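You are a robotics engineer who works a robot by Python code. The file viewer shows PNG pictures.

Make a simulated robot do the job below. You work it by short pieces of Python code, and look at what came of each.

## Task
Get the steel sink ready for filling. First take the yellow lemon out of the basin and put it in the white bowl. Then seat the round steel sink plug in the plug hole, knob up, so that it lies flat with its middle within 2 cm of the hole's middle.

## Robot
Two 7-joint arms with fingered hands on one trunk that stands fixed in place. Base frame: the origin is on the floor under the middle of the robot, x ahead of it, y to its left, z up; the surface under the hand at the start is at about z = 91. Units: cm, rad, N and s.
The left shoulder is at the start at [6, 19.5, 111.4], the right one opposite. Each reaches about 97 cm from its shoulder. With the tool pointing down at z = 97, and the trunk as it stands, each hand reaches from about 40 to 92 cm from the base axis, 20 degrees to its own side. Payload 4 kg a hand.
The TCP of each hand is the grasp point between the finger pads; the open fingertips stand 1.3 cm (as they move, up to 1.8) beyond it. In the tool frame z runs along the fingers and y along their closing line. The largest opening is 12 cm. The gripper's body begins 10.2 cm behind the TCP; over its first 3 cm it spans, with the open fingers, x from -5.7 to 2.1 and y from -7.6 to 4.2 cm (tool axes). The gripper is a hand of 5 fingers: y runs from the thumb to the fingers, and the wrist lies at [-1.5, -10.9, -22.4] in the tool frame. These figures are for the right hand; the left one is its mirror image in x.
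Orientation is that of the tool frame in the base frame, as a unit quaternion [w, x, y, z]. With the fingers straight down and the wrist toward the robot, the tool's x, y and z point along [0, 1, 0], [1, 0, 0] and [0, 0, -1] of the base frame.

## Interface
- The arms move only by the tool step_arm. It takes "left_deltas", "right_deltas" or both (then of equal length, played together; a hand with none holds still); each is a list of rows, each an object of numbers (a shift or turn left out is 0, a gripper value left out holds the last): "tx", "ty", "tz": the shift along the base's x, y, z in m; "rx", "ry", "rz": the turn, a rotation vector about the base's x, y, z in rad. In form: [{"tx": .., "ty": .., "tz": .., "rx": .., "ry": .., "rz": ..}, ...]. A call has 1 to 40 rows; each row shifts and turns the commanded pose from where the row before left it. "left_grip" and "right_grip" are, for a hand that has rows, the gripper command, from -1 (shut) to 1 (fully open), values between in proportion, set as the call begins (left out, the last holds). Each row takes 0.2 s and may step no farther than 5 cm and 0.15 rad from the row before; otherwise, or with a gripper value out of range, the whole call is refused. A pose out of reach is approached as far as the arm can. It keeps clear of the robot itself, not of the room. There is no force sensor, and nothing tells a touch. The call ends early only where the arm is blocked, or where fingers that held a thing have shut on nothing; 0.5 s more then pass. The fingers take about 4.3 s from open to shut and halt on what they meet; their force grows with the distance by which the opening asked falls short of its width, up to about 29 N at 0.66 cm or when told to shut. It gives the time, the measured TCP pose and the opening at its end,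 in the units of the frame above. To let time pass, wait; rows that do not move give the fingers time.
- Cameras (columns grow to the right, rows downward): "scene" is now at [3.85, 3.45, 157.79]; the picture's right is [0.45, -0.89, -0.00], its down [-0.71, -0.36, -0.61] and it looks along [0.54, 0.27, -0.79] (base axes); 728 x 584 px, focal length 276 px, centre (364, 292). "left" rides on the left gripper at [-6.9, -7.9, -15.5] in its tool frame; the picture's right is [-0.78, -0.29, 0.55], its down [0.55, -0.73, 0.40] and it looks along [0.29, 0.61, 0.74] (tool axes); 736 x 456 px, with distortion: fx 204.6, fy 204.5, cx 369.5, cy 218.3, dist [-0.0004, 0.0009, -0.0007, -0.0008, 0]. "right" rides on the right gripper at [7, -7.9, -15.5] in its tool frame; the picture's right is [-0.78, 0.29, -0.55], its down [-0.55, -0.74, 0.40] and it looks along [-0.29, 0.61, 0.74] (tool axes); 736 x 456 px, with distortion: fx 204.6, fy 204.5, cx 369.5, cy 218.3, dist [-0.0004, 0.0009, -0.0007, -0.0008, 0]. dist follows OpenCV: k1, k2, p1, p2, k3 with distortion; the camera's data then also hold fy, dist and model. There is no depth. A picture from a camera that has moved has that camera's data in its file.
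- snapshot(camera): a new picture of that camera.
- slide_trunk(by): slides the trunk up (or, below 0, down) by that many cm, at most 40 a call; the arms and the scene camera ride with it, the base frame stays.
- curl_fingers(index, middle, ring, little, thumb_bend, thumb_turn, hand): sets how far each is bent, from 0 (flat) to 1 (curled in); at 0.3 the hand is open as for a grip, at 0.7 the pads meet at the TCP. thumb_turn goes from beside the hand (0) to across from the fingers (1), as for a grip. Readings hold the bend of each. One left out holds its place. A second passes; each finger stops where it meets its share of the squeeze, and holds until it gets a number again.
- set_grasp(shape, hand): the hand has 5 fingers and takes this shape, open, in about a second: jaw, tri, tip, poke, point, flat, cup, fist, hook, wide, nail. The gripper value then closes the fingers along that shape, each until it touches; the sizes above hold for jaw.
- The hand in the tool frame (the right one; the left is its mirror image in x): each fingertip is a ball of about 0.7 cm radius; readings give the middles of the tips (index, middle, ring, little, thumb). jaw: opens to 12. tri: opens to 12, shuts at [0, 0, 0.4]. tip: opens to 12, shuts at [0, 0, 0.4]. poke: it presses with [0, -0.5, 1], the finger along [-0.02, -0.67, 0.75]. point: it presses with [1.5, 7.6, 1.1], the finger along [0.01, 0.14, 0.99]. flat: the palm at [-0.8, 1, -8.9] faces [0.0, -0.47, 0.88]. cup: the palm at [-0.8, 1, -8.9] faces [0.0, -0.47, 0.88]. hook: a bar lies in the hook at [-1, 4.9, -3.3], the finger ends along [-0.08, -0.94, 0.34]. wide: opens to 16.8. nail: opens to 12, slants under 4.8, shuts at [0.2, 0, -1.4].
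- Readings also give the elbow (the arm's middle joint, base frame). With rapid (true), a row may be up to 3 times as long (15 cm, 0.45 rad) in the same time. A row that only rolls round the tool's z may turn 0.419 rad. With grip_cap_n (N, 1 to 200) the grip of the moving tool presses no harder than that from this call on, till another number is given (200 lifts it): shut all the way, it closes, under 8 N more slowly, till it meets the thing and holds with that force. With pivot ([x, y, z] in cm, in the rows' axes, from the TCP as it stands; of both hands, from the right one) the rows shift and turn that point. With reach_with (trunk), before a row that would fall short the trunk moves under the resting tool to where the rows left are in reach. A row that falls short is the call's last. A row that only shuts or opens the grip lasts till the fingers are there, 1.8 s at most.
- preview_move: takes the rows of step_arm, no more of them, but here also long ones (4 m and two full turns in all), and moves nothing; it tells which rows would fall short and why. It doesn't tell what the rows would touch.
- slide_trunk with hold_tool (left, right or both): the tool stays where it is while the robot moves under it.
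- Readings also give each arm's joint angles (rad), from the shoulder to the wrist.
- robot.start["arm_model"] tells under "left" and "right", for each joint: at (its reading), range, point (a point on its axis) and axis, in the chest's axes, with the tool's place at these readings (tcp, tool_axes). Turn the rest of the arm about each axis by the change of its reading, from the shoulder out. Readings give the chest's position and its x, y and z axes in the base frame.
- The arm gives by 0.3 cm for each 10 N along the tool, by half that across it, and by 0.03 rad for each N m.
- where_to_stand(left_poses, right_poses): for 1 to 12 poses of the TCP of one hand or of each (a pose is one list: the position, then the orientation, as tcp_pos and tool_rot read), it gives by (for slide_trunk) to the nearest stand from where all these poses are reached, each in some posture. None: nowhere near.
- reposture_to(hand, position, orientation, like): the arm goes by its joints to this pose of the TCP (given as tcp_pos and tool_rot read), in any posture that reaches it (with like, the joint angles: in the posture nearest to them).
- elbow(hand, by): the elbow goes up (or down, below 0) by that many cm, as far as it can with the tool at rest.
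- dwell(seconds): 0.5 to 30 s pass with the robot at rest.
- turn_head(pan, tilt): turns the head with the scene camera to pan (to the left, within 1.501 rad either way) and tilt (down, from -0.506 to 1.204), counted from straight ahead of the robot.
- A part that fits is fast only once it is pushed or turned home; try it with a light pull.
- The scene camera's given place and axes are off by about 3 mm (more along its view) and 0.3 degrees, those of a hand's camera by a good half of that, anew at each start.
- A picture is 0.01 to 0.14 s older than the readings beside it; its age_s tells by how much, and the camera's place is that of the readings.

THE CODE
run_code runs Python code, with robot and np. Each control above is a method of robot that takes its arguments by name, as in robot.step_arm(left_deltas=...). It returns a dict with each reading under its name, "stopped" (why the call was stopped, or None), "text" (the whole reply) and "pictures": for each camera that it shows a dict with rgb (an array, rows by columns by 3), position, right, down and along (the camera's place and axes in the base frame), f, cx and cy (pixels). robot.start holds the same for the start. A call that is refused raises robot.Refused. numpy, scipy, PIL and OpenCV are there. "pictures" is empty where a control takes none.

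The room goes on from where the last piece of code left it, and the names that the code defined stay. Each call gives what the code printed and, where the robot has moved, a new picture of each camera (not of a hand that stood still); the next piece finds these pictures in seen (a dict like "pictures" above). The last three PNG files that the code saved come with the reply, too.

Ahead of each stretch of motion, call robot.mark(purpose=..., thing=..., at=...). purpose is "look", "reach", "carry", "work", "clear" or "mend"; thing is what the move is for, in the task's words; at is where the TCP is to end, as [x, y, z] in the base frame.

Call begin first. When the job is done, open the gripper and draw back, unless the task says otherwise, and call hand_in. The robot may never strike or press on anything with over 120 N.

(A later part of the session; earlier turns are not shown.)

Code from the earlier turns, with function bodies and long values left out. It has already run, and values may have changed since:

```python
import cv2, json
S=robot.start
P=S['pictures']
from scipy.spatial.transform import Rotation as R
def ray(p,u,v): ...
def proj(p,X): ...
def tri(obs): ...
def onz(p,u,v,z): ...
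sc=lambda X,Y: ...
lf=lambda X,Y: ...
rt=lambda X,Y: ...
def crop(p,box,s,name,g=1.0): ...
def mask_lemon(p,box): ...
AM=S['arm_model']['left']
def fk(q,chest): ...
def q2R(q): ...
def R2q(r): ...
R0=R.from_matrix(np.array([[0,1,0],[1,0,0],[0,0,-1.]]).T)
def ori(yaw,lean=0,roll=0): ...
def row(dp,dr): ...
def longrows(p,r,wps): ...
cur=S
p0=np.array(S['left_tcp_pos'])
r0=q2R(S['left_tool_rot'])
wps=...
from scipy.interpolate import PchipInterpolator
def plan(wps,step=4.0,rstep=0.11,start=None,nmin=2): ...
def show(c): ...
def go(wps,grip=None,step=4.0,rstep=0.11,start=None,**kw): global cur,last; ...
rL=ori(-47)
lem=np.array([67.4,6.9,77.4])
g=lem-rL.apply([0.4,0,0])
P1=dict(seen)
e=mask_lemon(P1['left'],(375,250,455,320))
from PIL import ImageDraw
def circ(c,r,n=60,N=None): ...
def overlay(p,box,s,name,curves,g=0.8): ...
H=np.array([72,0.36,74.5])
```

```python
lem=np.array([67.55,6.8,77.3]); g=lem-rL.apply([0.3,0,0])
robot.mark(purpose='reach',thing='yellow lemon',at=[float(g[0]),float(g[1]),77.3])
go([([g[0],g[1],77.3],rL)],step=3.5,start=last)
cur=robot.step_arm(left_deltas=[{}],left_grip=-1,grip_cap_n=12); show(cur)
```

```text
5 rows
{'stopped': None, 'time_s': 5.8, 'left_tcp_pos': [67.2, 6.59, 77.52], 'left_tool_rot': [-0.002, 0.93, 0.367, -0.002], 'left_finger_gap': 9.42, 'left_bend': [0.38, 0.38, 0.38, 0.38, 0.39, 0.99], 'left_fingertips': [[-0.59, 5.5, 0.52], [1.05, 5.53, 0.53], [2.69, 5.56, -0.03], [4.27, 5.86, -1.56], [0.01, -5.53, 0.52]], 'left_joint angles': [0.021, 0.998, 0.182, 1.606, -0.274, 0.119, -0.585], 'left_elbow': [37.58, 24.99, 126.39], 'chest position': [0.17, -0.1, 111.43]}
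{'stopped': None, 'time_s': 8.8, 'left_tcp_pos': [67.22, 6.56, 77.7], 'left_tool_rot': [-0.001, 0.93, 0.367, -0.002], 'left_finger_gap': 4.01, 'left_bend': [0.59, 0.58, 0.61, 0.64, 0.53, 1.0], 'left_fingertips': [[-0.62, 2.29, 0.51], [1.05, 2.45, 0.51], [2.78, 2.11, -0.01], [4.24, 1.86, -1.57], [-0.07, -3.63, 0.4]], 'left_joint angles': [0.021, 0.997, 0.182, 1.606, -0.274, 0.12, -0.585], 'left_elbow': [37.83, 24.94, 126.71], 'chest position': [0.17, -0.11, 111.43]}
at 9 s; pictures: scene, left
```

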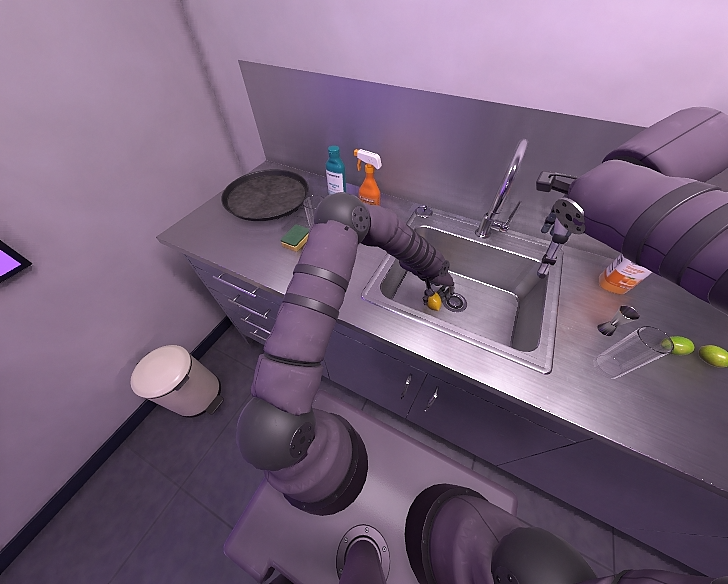

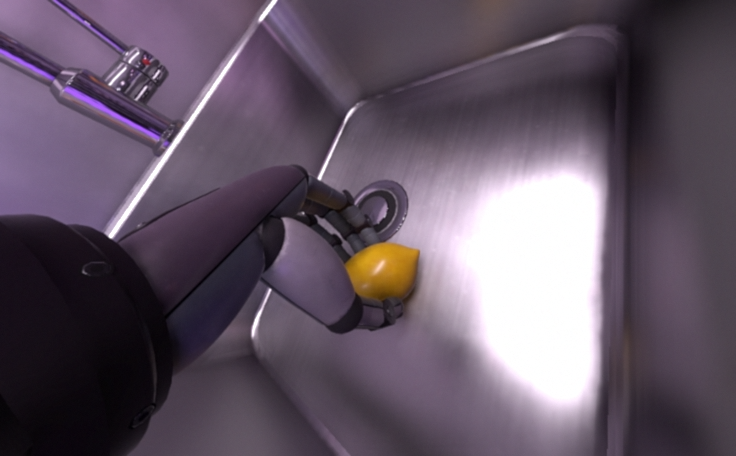

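```python
P2=dict(seen); r_=robot.snapshot(camera='right'); P2['right']=r_['pictures']['right']; print(r_['text'])
crop(P2['left'],(300,170,460,350),6,'a.png',.7); crop(P2['right'],(200,170,290,260),10,'b.png',.7); crop(P2['scene'],(405,260,475,325),12,'c.png',.7)
print(last[0])
```

```text
taken
[67.33  6.6  77.3 ]
at 9 s; pictures: a.png, b.png, c.png
```

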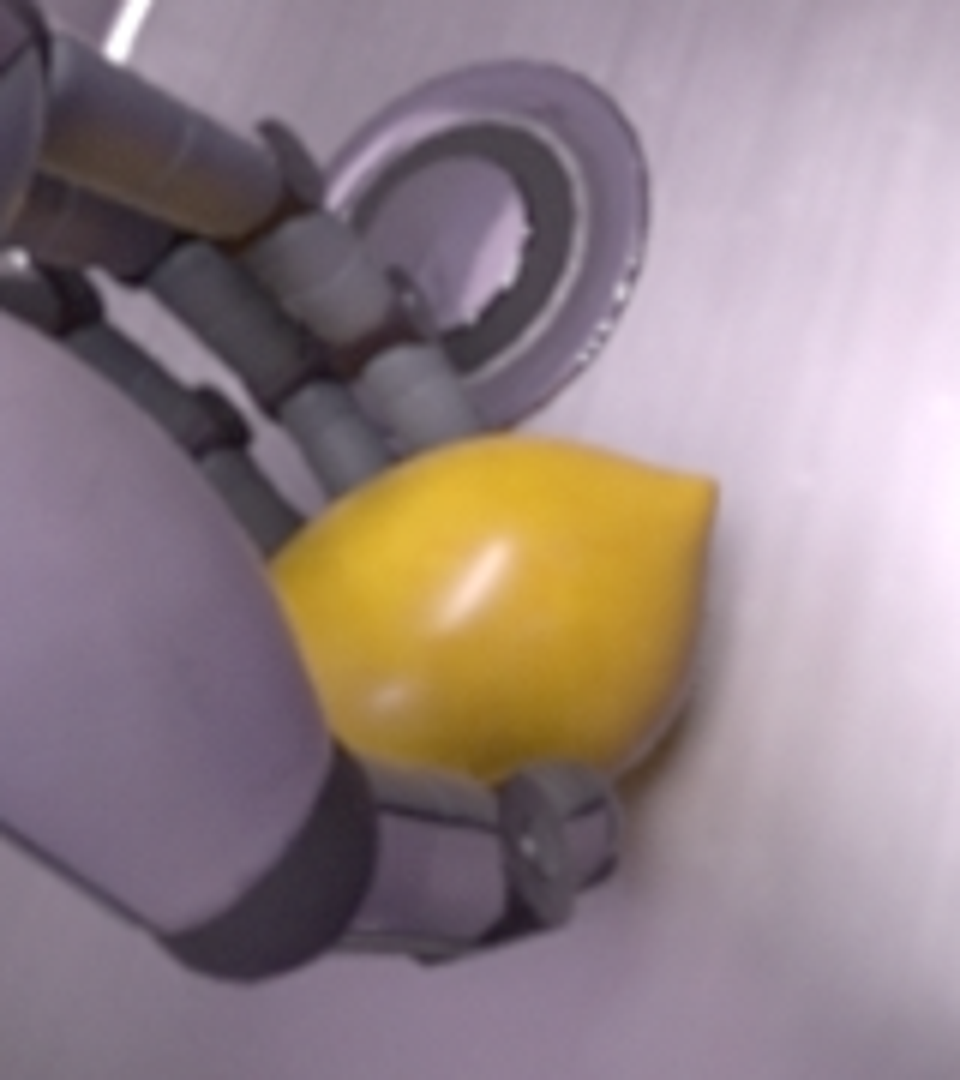

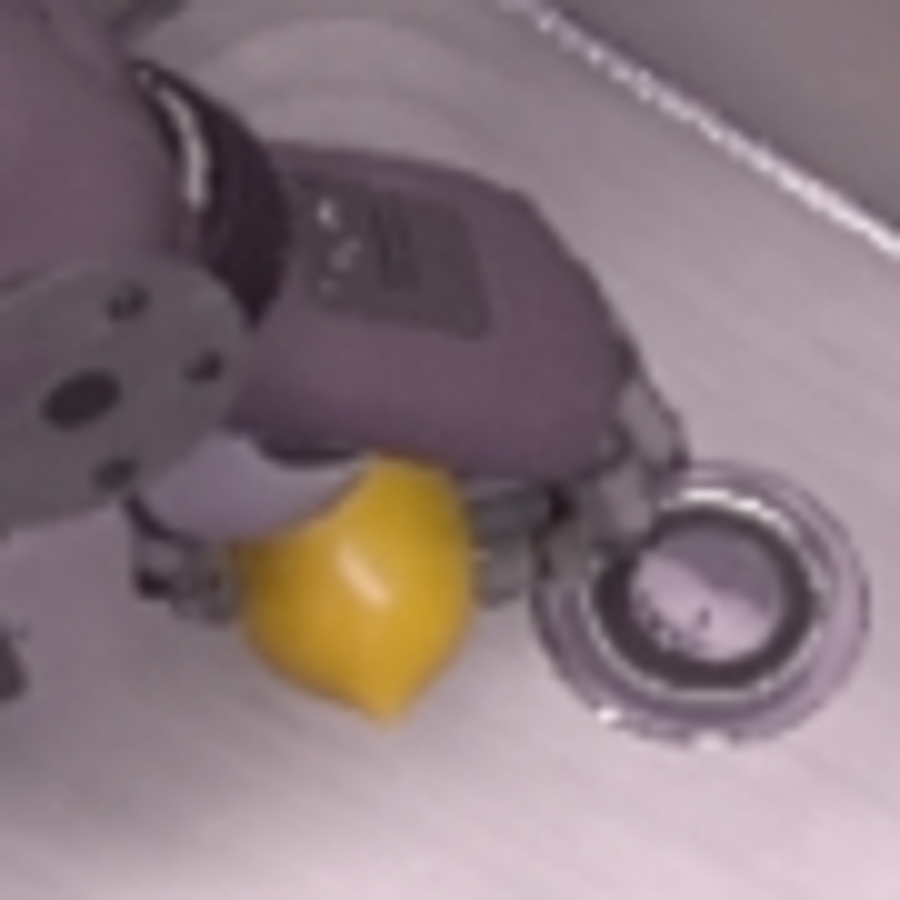

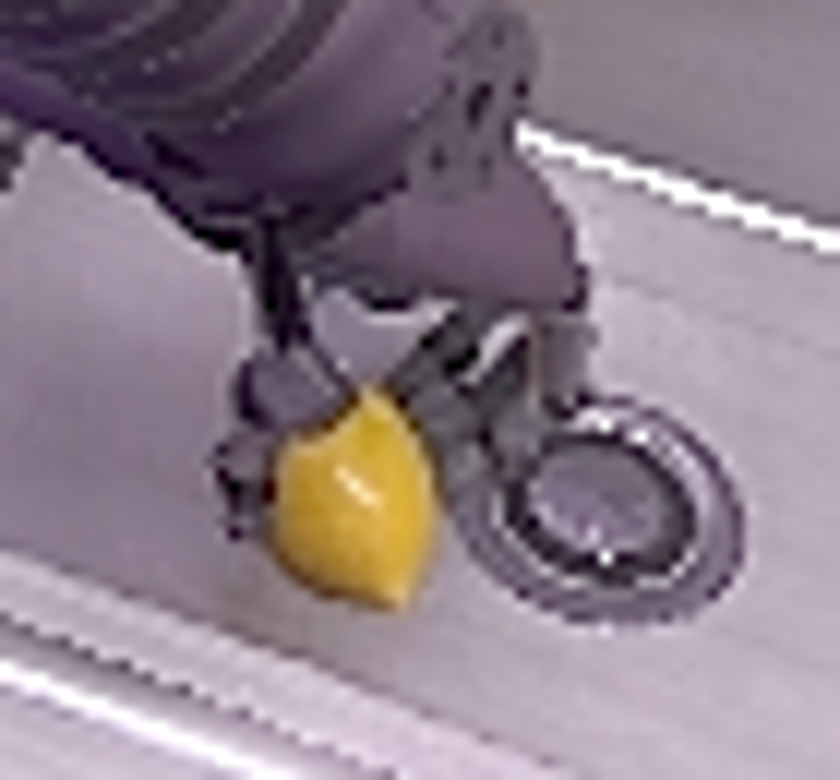

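```python
rB=ori(-15); bowl=np.array([73.0,43.4,0]); gb=bowl-rB.apply([0.6,-0.3,0])
robot.mark(purpose='carry',thing='yellow lemon',at=[float(gb[0]),float(gb[1]),95.2])
go([([67.0,7.5,87],ori(-46)),([67.0,15,100],ori(-38)),([70.5,32,105],ori(-23)),([gb[0],gb[1],104],rB)],start=last)
```

```text
16 rows
{'stopped': None, 'time_s': 13.3, 'left_tcp_pos': [73.08, 42.68, 104.1], 'left_tool_rot': [-0.003, 0.795, 0.607, 0.001], 'left_finger_gap': 3.95, 'left_bend': [0.59, 0.58, 0.61, 0.64, 0.53, 1.0], 'left_fingertips': [[-0.62, 2.29, 0.51], [1.05, 2.45, 0.51], [2.74, 2.13, 0.06], [4.24, 1.86, -1.57], [-0.04, -3.62, 0.52]], 'left_joint angles': [0.333, 0.646, 0.169, 1.107, -0.136, 0.757, -0.545], 'left_elbow': [28.95, 35.19, 133.25], 'chest position': [0.34, -0.01, 111.41]}
at 13 s; pictures: scene, left
```

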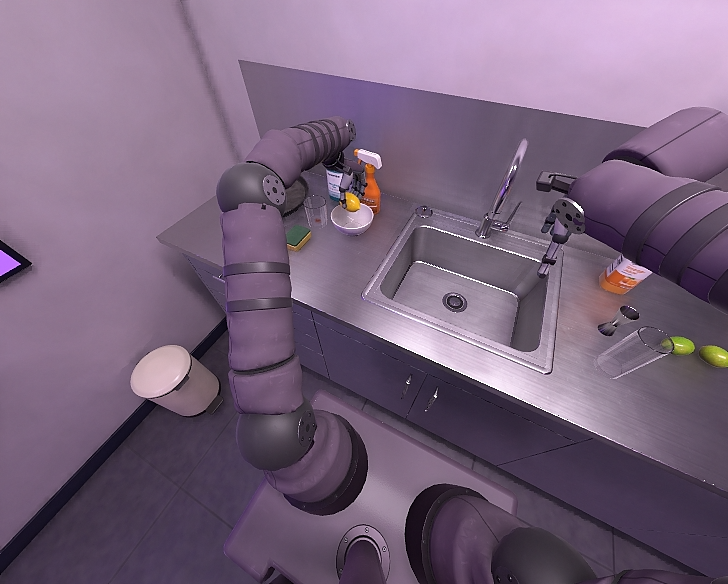

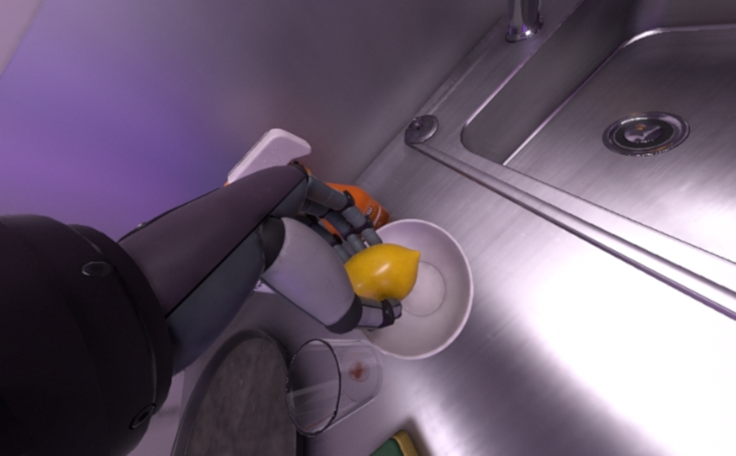

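```python
P3=dict(seen)
cv=[(circ([73,43.4,98],7.5),'lime'),(circ([73,43.4,91.6],3.5),'red')]
overlay(P3['left'],(340,200,500,370),6,'a.png',cv)
overlay(P['left'],(350,175,430,255),12,'b.png',cv)
crop(P3['left'],(395,105,450,155),18,'c.png',.7)
```

```text
at 13 s; pictures: a.png, b.png, c.png
```

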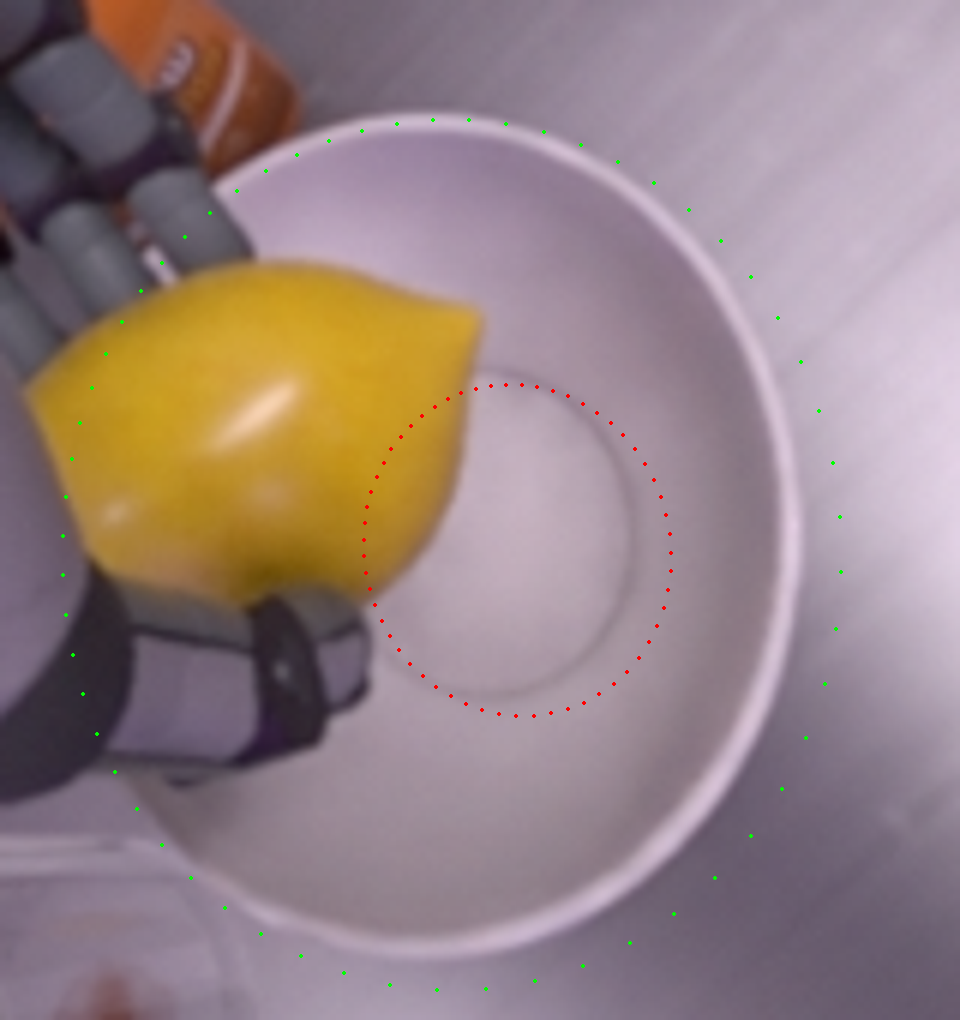

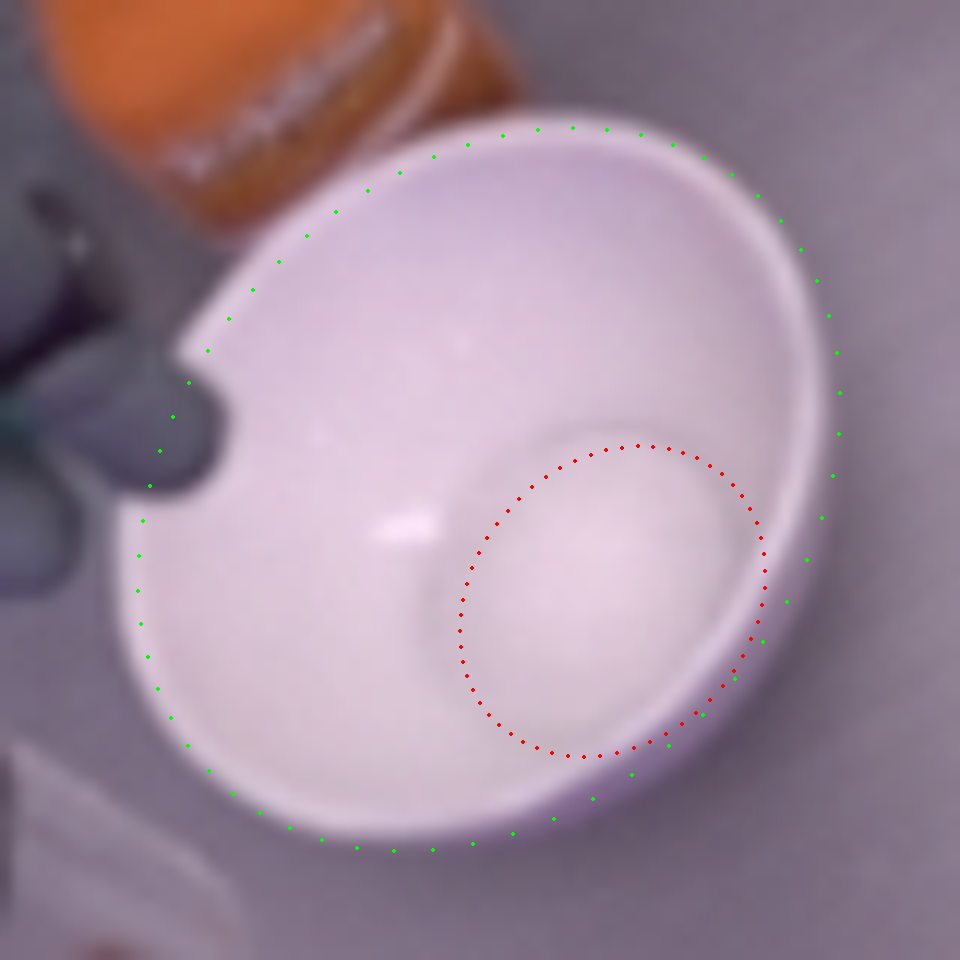

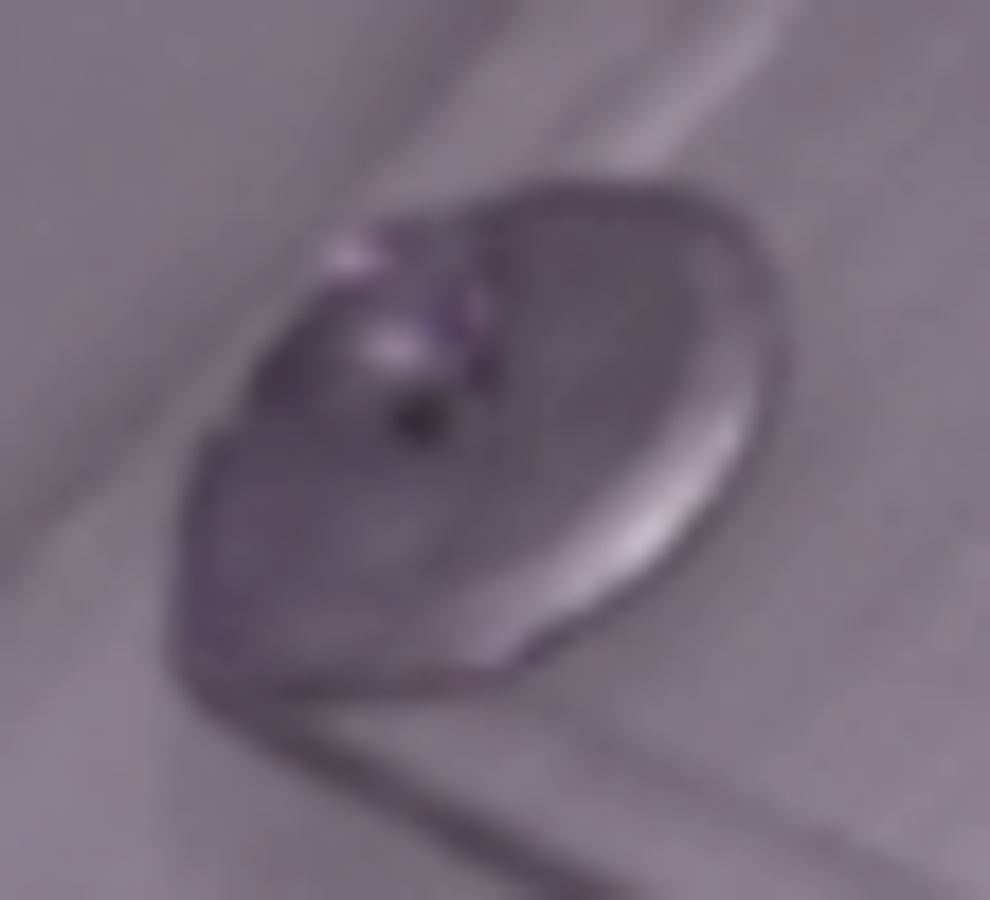

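```python
from scipy.optimize import least_squares
def cp(p,box,s,pts): return [(p,box[0]+X/s-.5,box[1]+Y/s-.5) for X,Y in pts]
def fitcirc(obs,x0):
    def f(x): return [np.linalg.norm(onz(p,u,v,x[2])[:2]-x[:2])-x[3] for p,u,v in obs]
    r=least_squares(f,x0); return r.x,np.std(r.fun)
print(fitcirc(cp(P3['left'],(340,200),6,[(430,120),(620,178),(740,330),(790,530),(750,740),(620,890),(430,948),(270,915),(260,165)])+cp(P['left'],(350,175),12,[(560,125),(740,200),(812,400),(750,620),(600,765),(400,825),(200,750),(130,560),(240,300),(400,165)]),[73,43,98,7.5]))
print(fitcirc(cp(P3['left'],(340,200),6,[(490,367),(580,415),(632,530),(595,640),(500,692),(410,670)])+cp(P['left'],(350,175),12,[(610,423),(700,455),(735,540),(500,470),(432,600),(470,700),(560,735)]),[73,43,92,3.5]))
```

```text
(array([73.61, 43.64, 97.68,  7.41]), np.float64(0.06949019320996506))
(array([73.86, 43.73, 91.62,  3.54]), np.float64(0.03202631791889957))
at 13 s; pictures: none, as the robot has not moved
```

```python
bowl=np.array([73.7,43.7,0]); gb=bowl-rB.apply([0.4,-0.4,0])
robot.mark(purpose='carry',thing='yellow lemon',at=[float(gb[0]),float(gb[1]),94.8])
go([([gb[0],gb[1],99],rB),([gb[0],gb[1],94.7],rB)],step=2.5,start=last)
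robot.mark(purpose='clear',thing='yellow lemon',at=[float(gb[0]),float(gb[1]),104])
cur=robot.step_arm(left_deltas=[{}],left_grip=0.15); show(cur)
```

```text
6 rows
{'stopped': None, 'time_s': 14.8, 'left_tcp_pos': [73.71, 43.12, 95.25], 'left_tool_rot': [-0.001, 0.794, 0.608, 0.003], 'left_finger_gap': 3.95, 'left_bend': [0.59, 0.58, 0.61, 0.64, 0.53, 1.0], 'left_fingertips': [[-0.62, 2.29, 0.51], [1.05, 2.45, 0.51], [2.74, 2.13, 0.06], [4.24, 1.86, -1.57], [-0.04, -3.62, 0.52]], 'left_joint angles': [0.384, 0.75, 0.169, 1.152, -0.12, 0.606, -0.602], 'left_elbow': [31.25, 36.36, 130.24], 'chest position': [0.2, 0.04, 111.39]}
{'stopped': None, 'time_s': 16.3, 'left_tcp_pos': [73.72, 43.07, 94.83], 'left_tool_rot': [-0.002, 0.795, 0.607, 0.002], 'left_finger_gap': 6.78, 'left_bend': [0.48, 0.48, 0.47, 0.47, 0.47, 1.0], 'left_fingertips': [[-0.64, 4.0, 0.47], [1.06, 4.02, 0.46], [2.84, 4.19, 0.01], [4.3, 4.5, -1.48], [0.03, -4.13, 0.38]], 'left_joint angles': [0.386, 0.752, 0.169, 1.159, -0.119, 0.599, -0.606], 'left_elbow': [31.09, 36.34, 130.03], 'chest position': [0.28, 0.1, 111.37]}
at 16 s; pictures: scene, left
```

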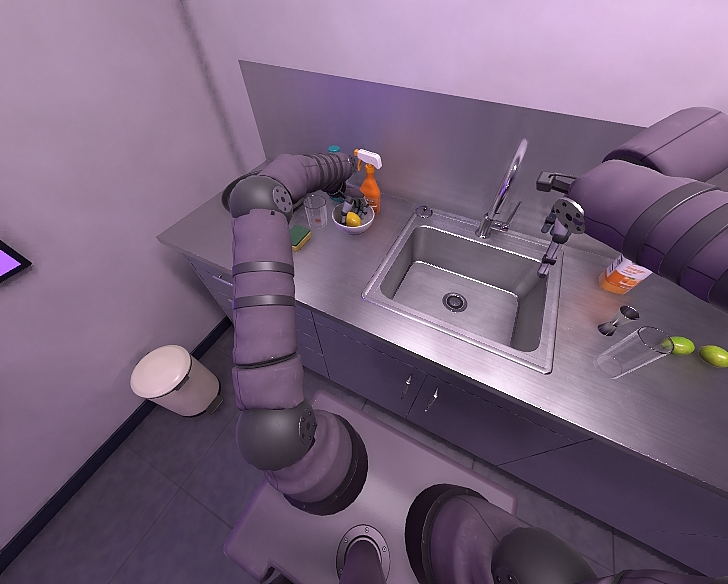

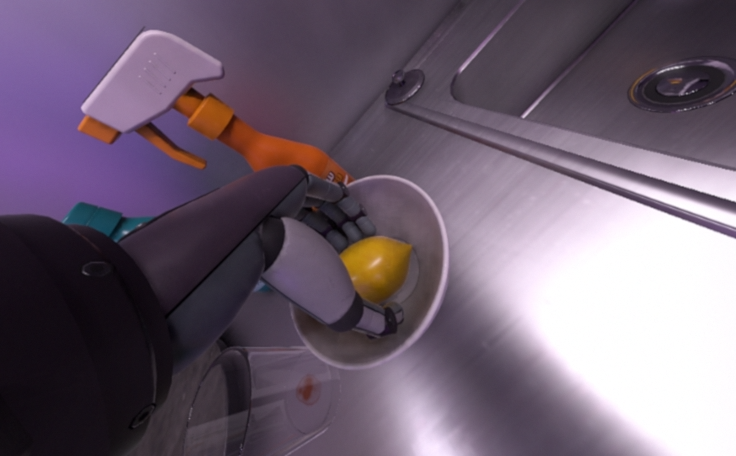

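```python
P4=dict(seen)
def avg(cam,n=8):
    ps=[robot.snapshot(camera=cam)['pictures'][cam] for _ in range(n)]
    p=dict(ps[-1]); p['rgb']=np.mean([a['rgb'] for a in ps],0).round().astype(np.uint8); return p
crop(P4['left'],(375,58,435,115),17,'a.png',.6)
print(P4['left']['position'])
```

```text
[ 64.23  38.31 110.41]
at 16 s; pictures: a.png
```

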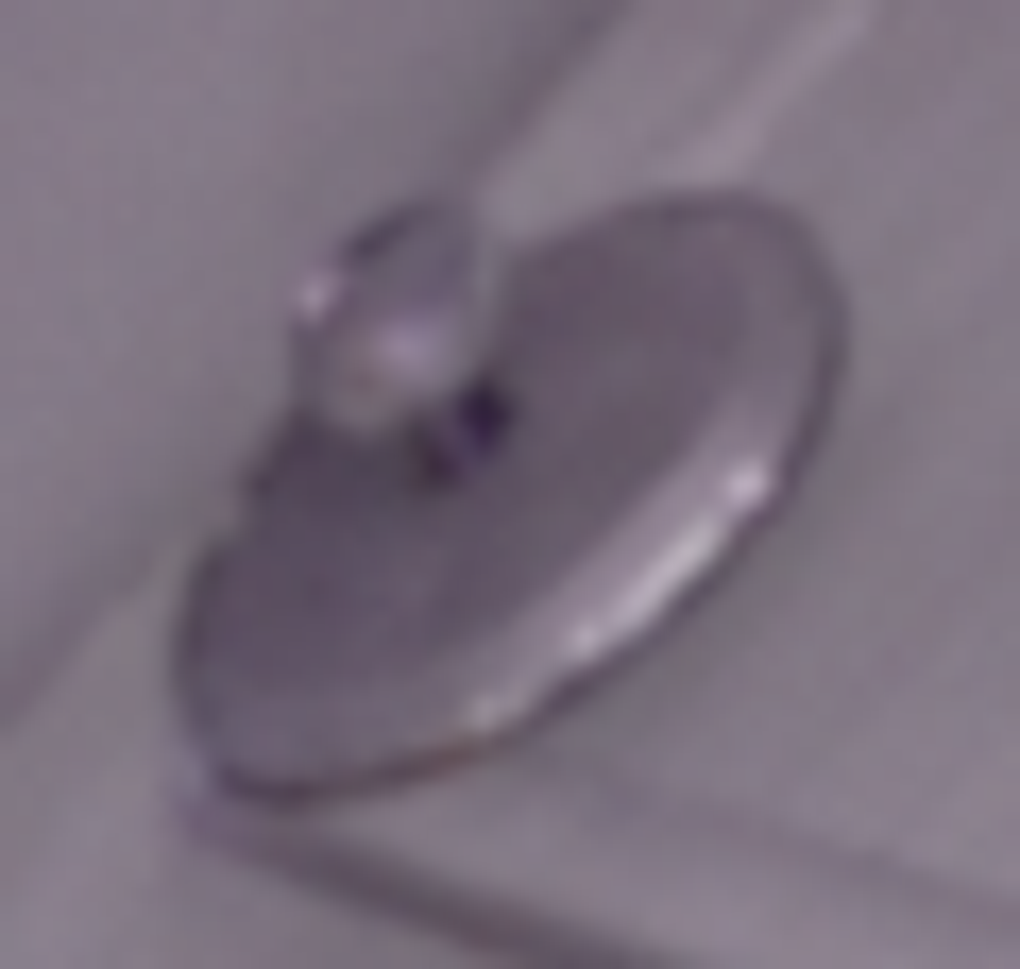

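```python
oD=cp(P4['left'],(375,58),17,[(700,192),(810,235),(848,330),(800,480),(680,620),(500,750),(300,808),(200,750),(175,640),(245,490),(560,230)])+cp(P3['left'],(395,105),18,[(600,180),(740,215),(790,340),(720,510),(520,670),(300,710),(175,640),(200,440),(270,340)])+cp(P['left'],(405,108),20,[(540,240),(660,290),(690,380),(620,530),(450,625),(300,635),(225,540),(290,380),(400,285)])+cp(P['right'],(228,72),20,[(350,258),(220,320),(240,500),(420,650),(620,698),(760,640),(770,510),(680,400)])
print('disc',fitcirc(oD,[94.6,23.5,92,3.5]))
def fitcirc3(obs,x0):
    def f(x):
        n=np.array([x[4],x[5],1]);n/=np.linalg.norm(n);out=[]
        for p,u,v in obs:
            o,d=ray(p,u,v); X=o+d*((x[:3]-o)@n)/(d@n); out.append(np.linalg.norm(X-x[:3])-x[3])
        return out
    r=least_squares(f,list(x0)+[0,0]); return r.x,np.std(r.fun)
print('disc3',fitcirc3(oD,[94.6,23.5,92,3.5]))
oK=cp(P4['left'],(375,58),17,[(395,315)])+cp(P3['left'],(395,105),18,[(405,310)])+cp(P['right'],(228,72),20,[(530,340)])+cp(P['scene'],(400,190),20,[(490,345)])
print('knob',tri(oK))
for z in (93,93.5,94): print([onz(*o,z) for o in oK])
oH=cp(P1['left'],(350,195),8,[(480,125),(600,180),(655,310),(620,440),(560,505),(350,552),(265,480),(232,370),(270,240),(360,160)])+cp(P2['left'],(300,170),6,[(520,58),(610,105),(650,210),(610,340),(520,415),(400,105),(340,170)])+cp(P2['right'],(200,170),10,[(710,462),(830,510),(870,610),(810,715),(700,748),(590,705),(533,600)])
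print('hole',fitcirc(oH,[72,0.3,74.5,4.4]))
K=np.array([95,23.5,93.6])
overlay(P4['left'],(375,58,435,115),17,'a.png',[(circ(K,1.1,30),'red'),(circ([95,23.5,91.7],3.6),'lime')],.6)
crop(P4['left'],(615,45,736,125),8,'b.png',.6)
crop(P3['left'],(590,95,705,170),8,'c.png',.6)
```

```text
disc (array([94.91, 23.64, 91.86,  3.52]), np.float64(0.1584946837300202))
disc3 (array([94.87, 23.64, 91.88,  3.41, -0.05, -0.  ]), np.float64(0.1315102205706905))
knob (array([94.96, 23.62, 93.73]), [[-0.3, 0.7], [0.2, -0.6], [-0.2, 0.5], [0.1, -0.3]])
[array([96.37, 22.84, 93.  ]), array([95.77, 23.33, 93.  ]), array([96.01, 24.16, 93.  ]), array([95.79, 23.8 , 93.  ])]
[array([95.44, 23.29, 93.5 ]), array([95.17, 23.61, 93.5 ]), array([95.44, 23.85, 93.5 ]), array([95.08, 23.65, 93.5 ])]
[array([94.52, 23.73, 94.  ]), array([94.56, 23.89, 94.  ]), array([94.86, 23.53, 94.  ]), array([94.37, 23.49, 94.  ])]
hole (array([72.31,  0.26, 74.29,  4.5 ]), np.float64(0.19203059795443567))
at 16 s; pictures: a.png, b.png, c.png
```

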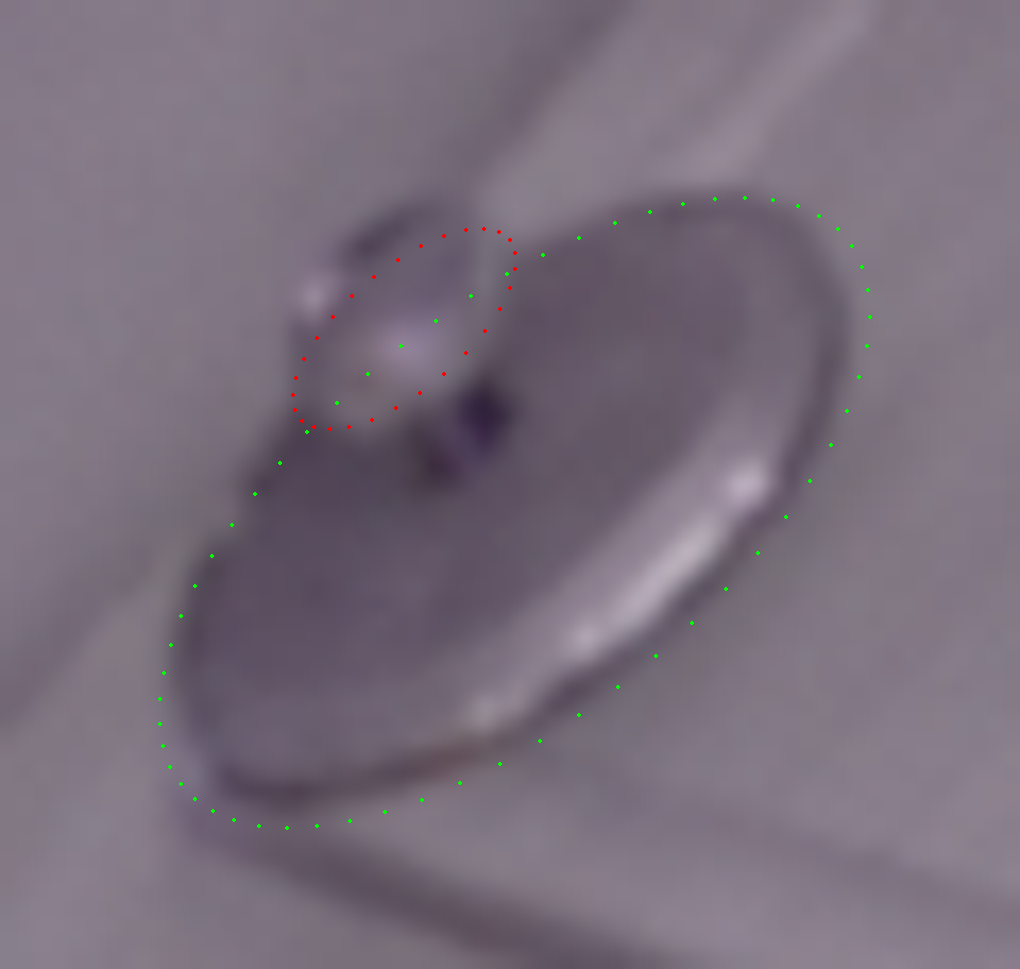

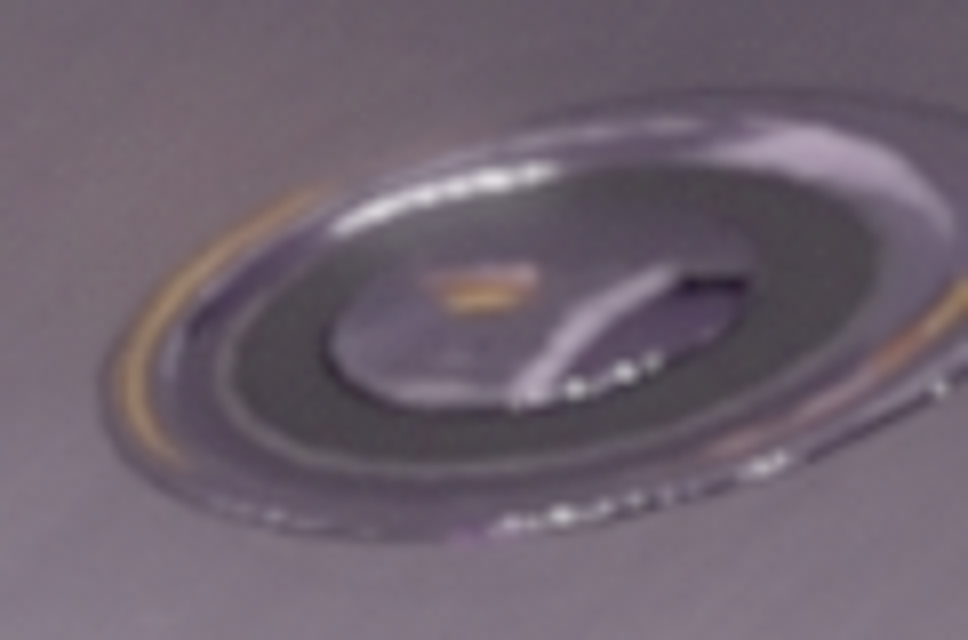

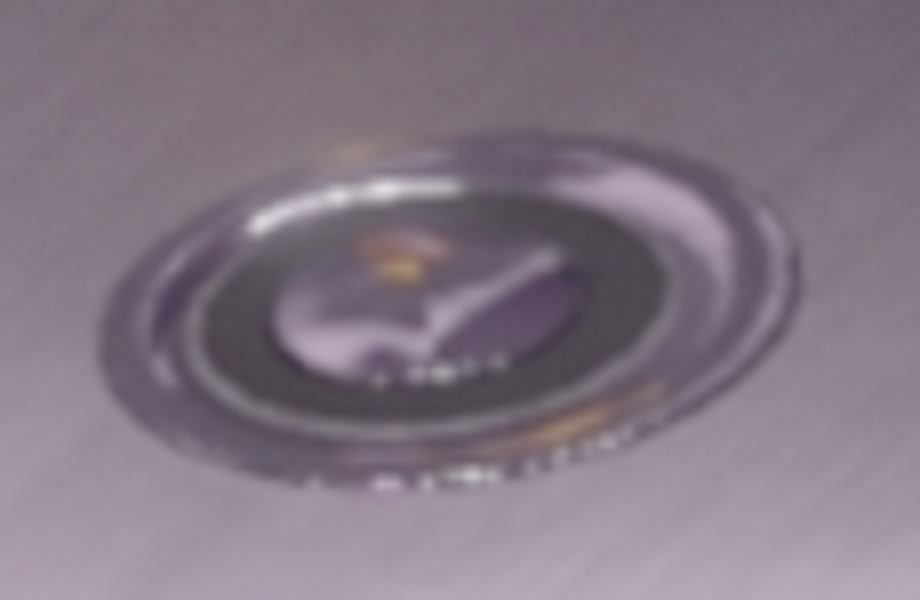

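```python
def skel(q,chest):
    t,Rm,pts,ax=fk(q,np.array(chest))
    # crossing of the axes 5 and 6
    A=np.c_[ax[4],-ax[5]]; s=np.linalg.lstsq(A,pts[5]-pts[4],rcond=None)[0]; c=pts[4]+s[0]*ax[4]
    return t,Rm,pts,ax,c
def seg(a,b,n=25): return np.linspace(a,b,n)
def armcv(q,chest):
    t,Rm,pts,ax,c=skel(q,chest); print('tcp',t,'elbow',pts[3],'j5',pts[4],'cross',c,'wrist',pts[5],'j7',pts[6],'ax6',ax[5])
    return [(seg(pts[1],pts[3]),'red'),(seg(pts[3],pts[4]),'yellow'),(seg(pts[4],c),'lime'),(seg(c,pts[5]),'cyan'),(seg(pts[5],pts[6]),'red'),(t,'white')]
cv=armcv([0.021, 0.997, 0.182, 1.606, -0.274, 0.12, -0.585],[0.17,-0.11,111.43])
overlay(P2['right'],(0,100,320,400),3,'a.png',cv,.6)
overlay(P2['scene'],(290,170,490,330),5,'b.png',cv,.6)
cv=armcv(S['left_joint angles'],S['chest position'])
overlay(P['scene'],(0,50,360,280),3,'c.png',cv,.6)
```

```text
tcp [67.09  6.42 77.84] elbow [ 37.62  24.76 126.57] j5 [ 46.6   20.38 120.06] cross [ 58.84   9.57 102.39] wrist [ 60.84  15.36 100.24] j7 [63.7  12.28 94.63] ax6 [ 0.31  0.89 -0.33]
tcp [ 52.63  40.76 118.92] elbow [  7.08  31.89 144.57] j5 [ 18.72  34.06 146.02] cross [ 42.32  35.8  141.71] wrist [ 41.77  42.25 141.3 ] j7 [ 45.99  42.25 135.7 ] ax6 [-0.09  0.99 -0.06]
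at 16 s; pictures: a.png, b.png, c.png
```

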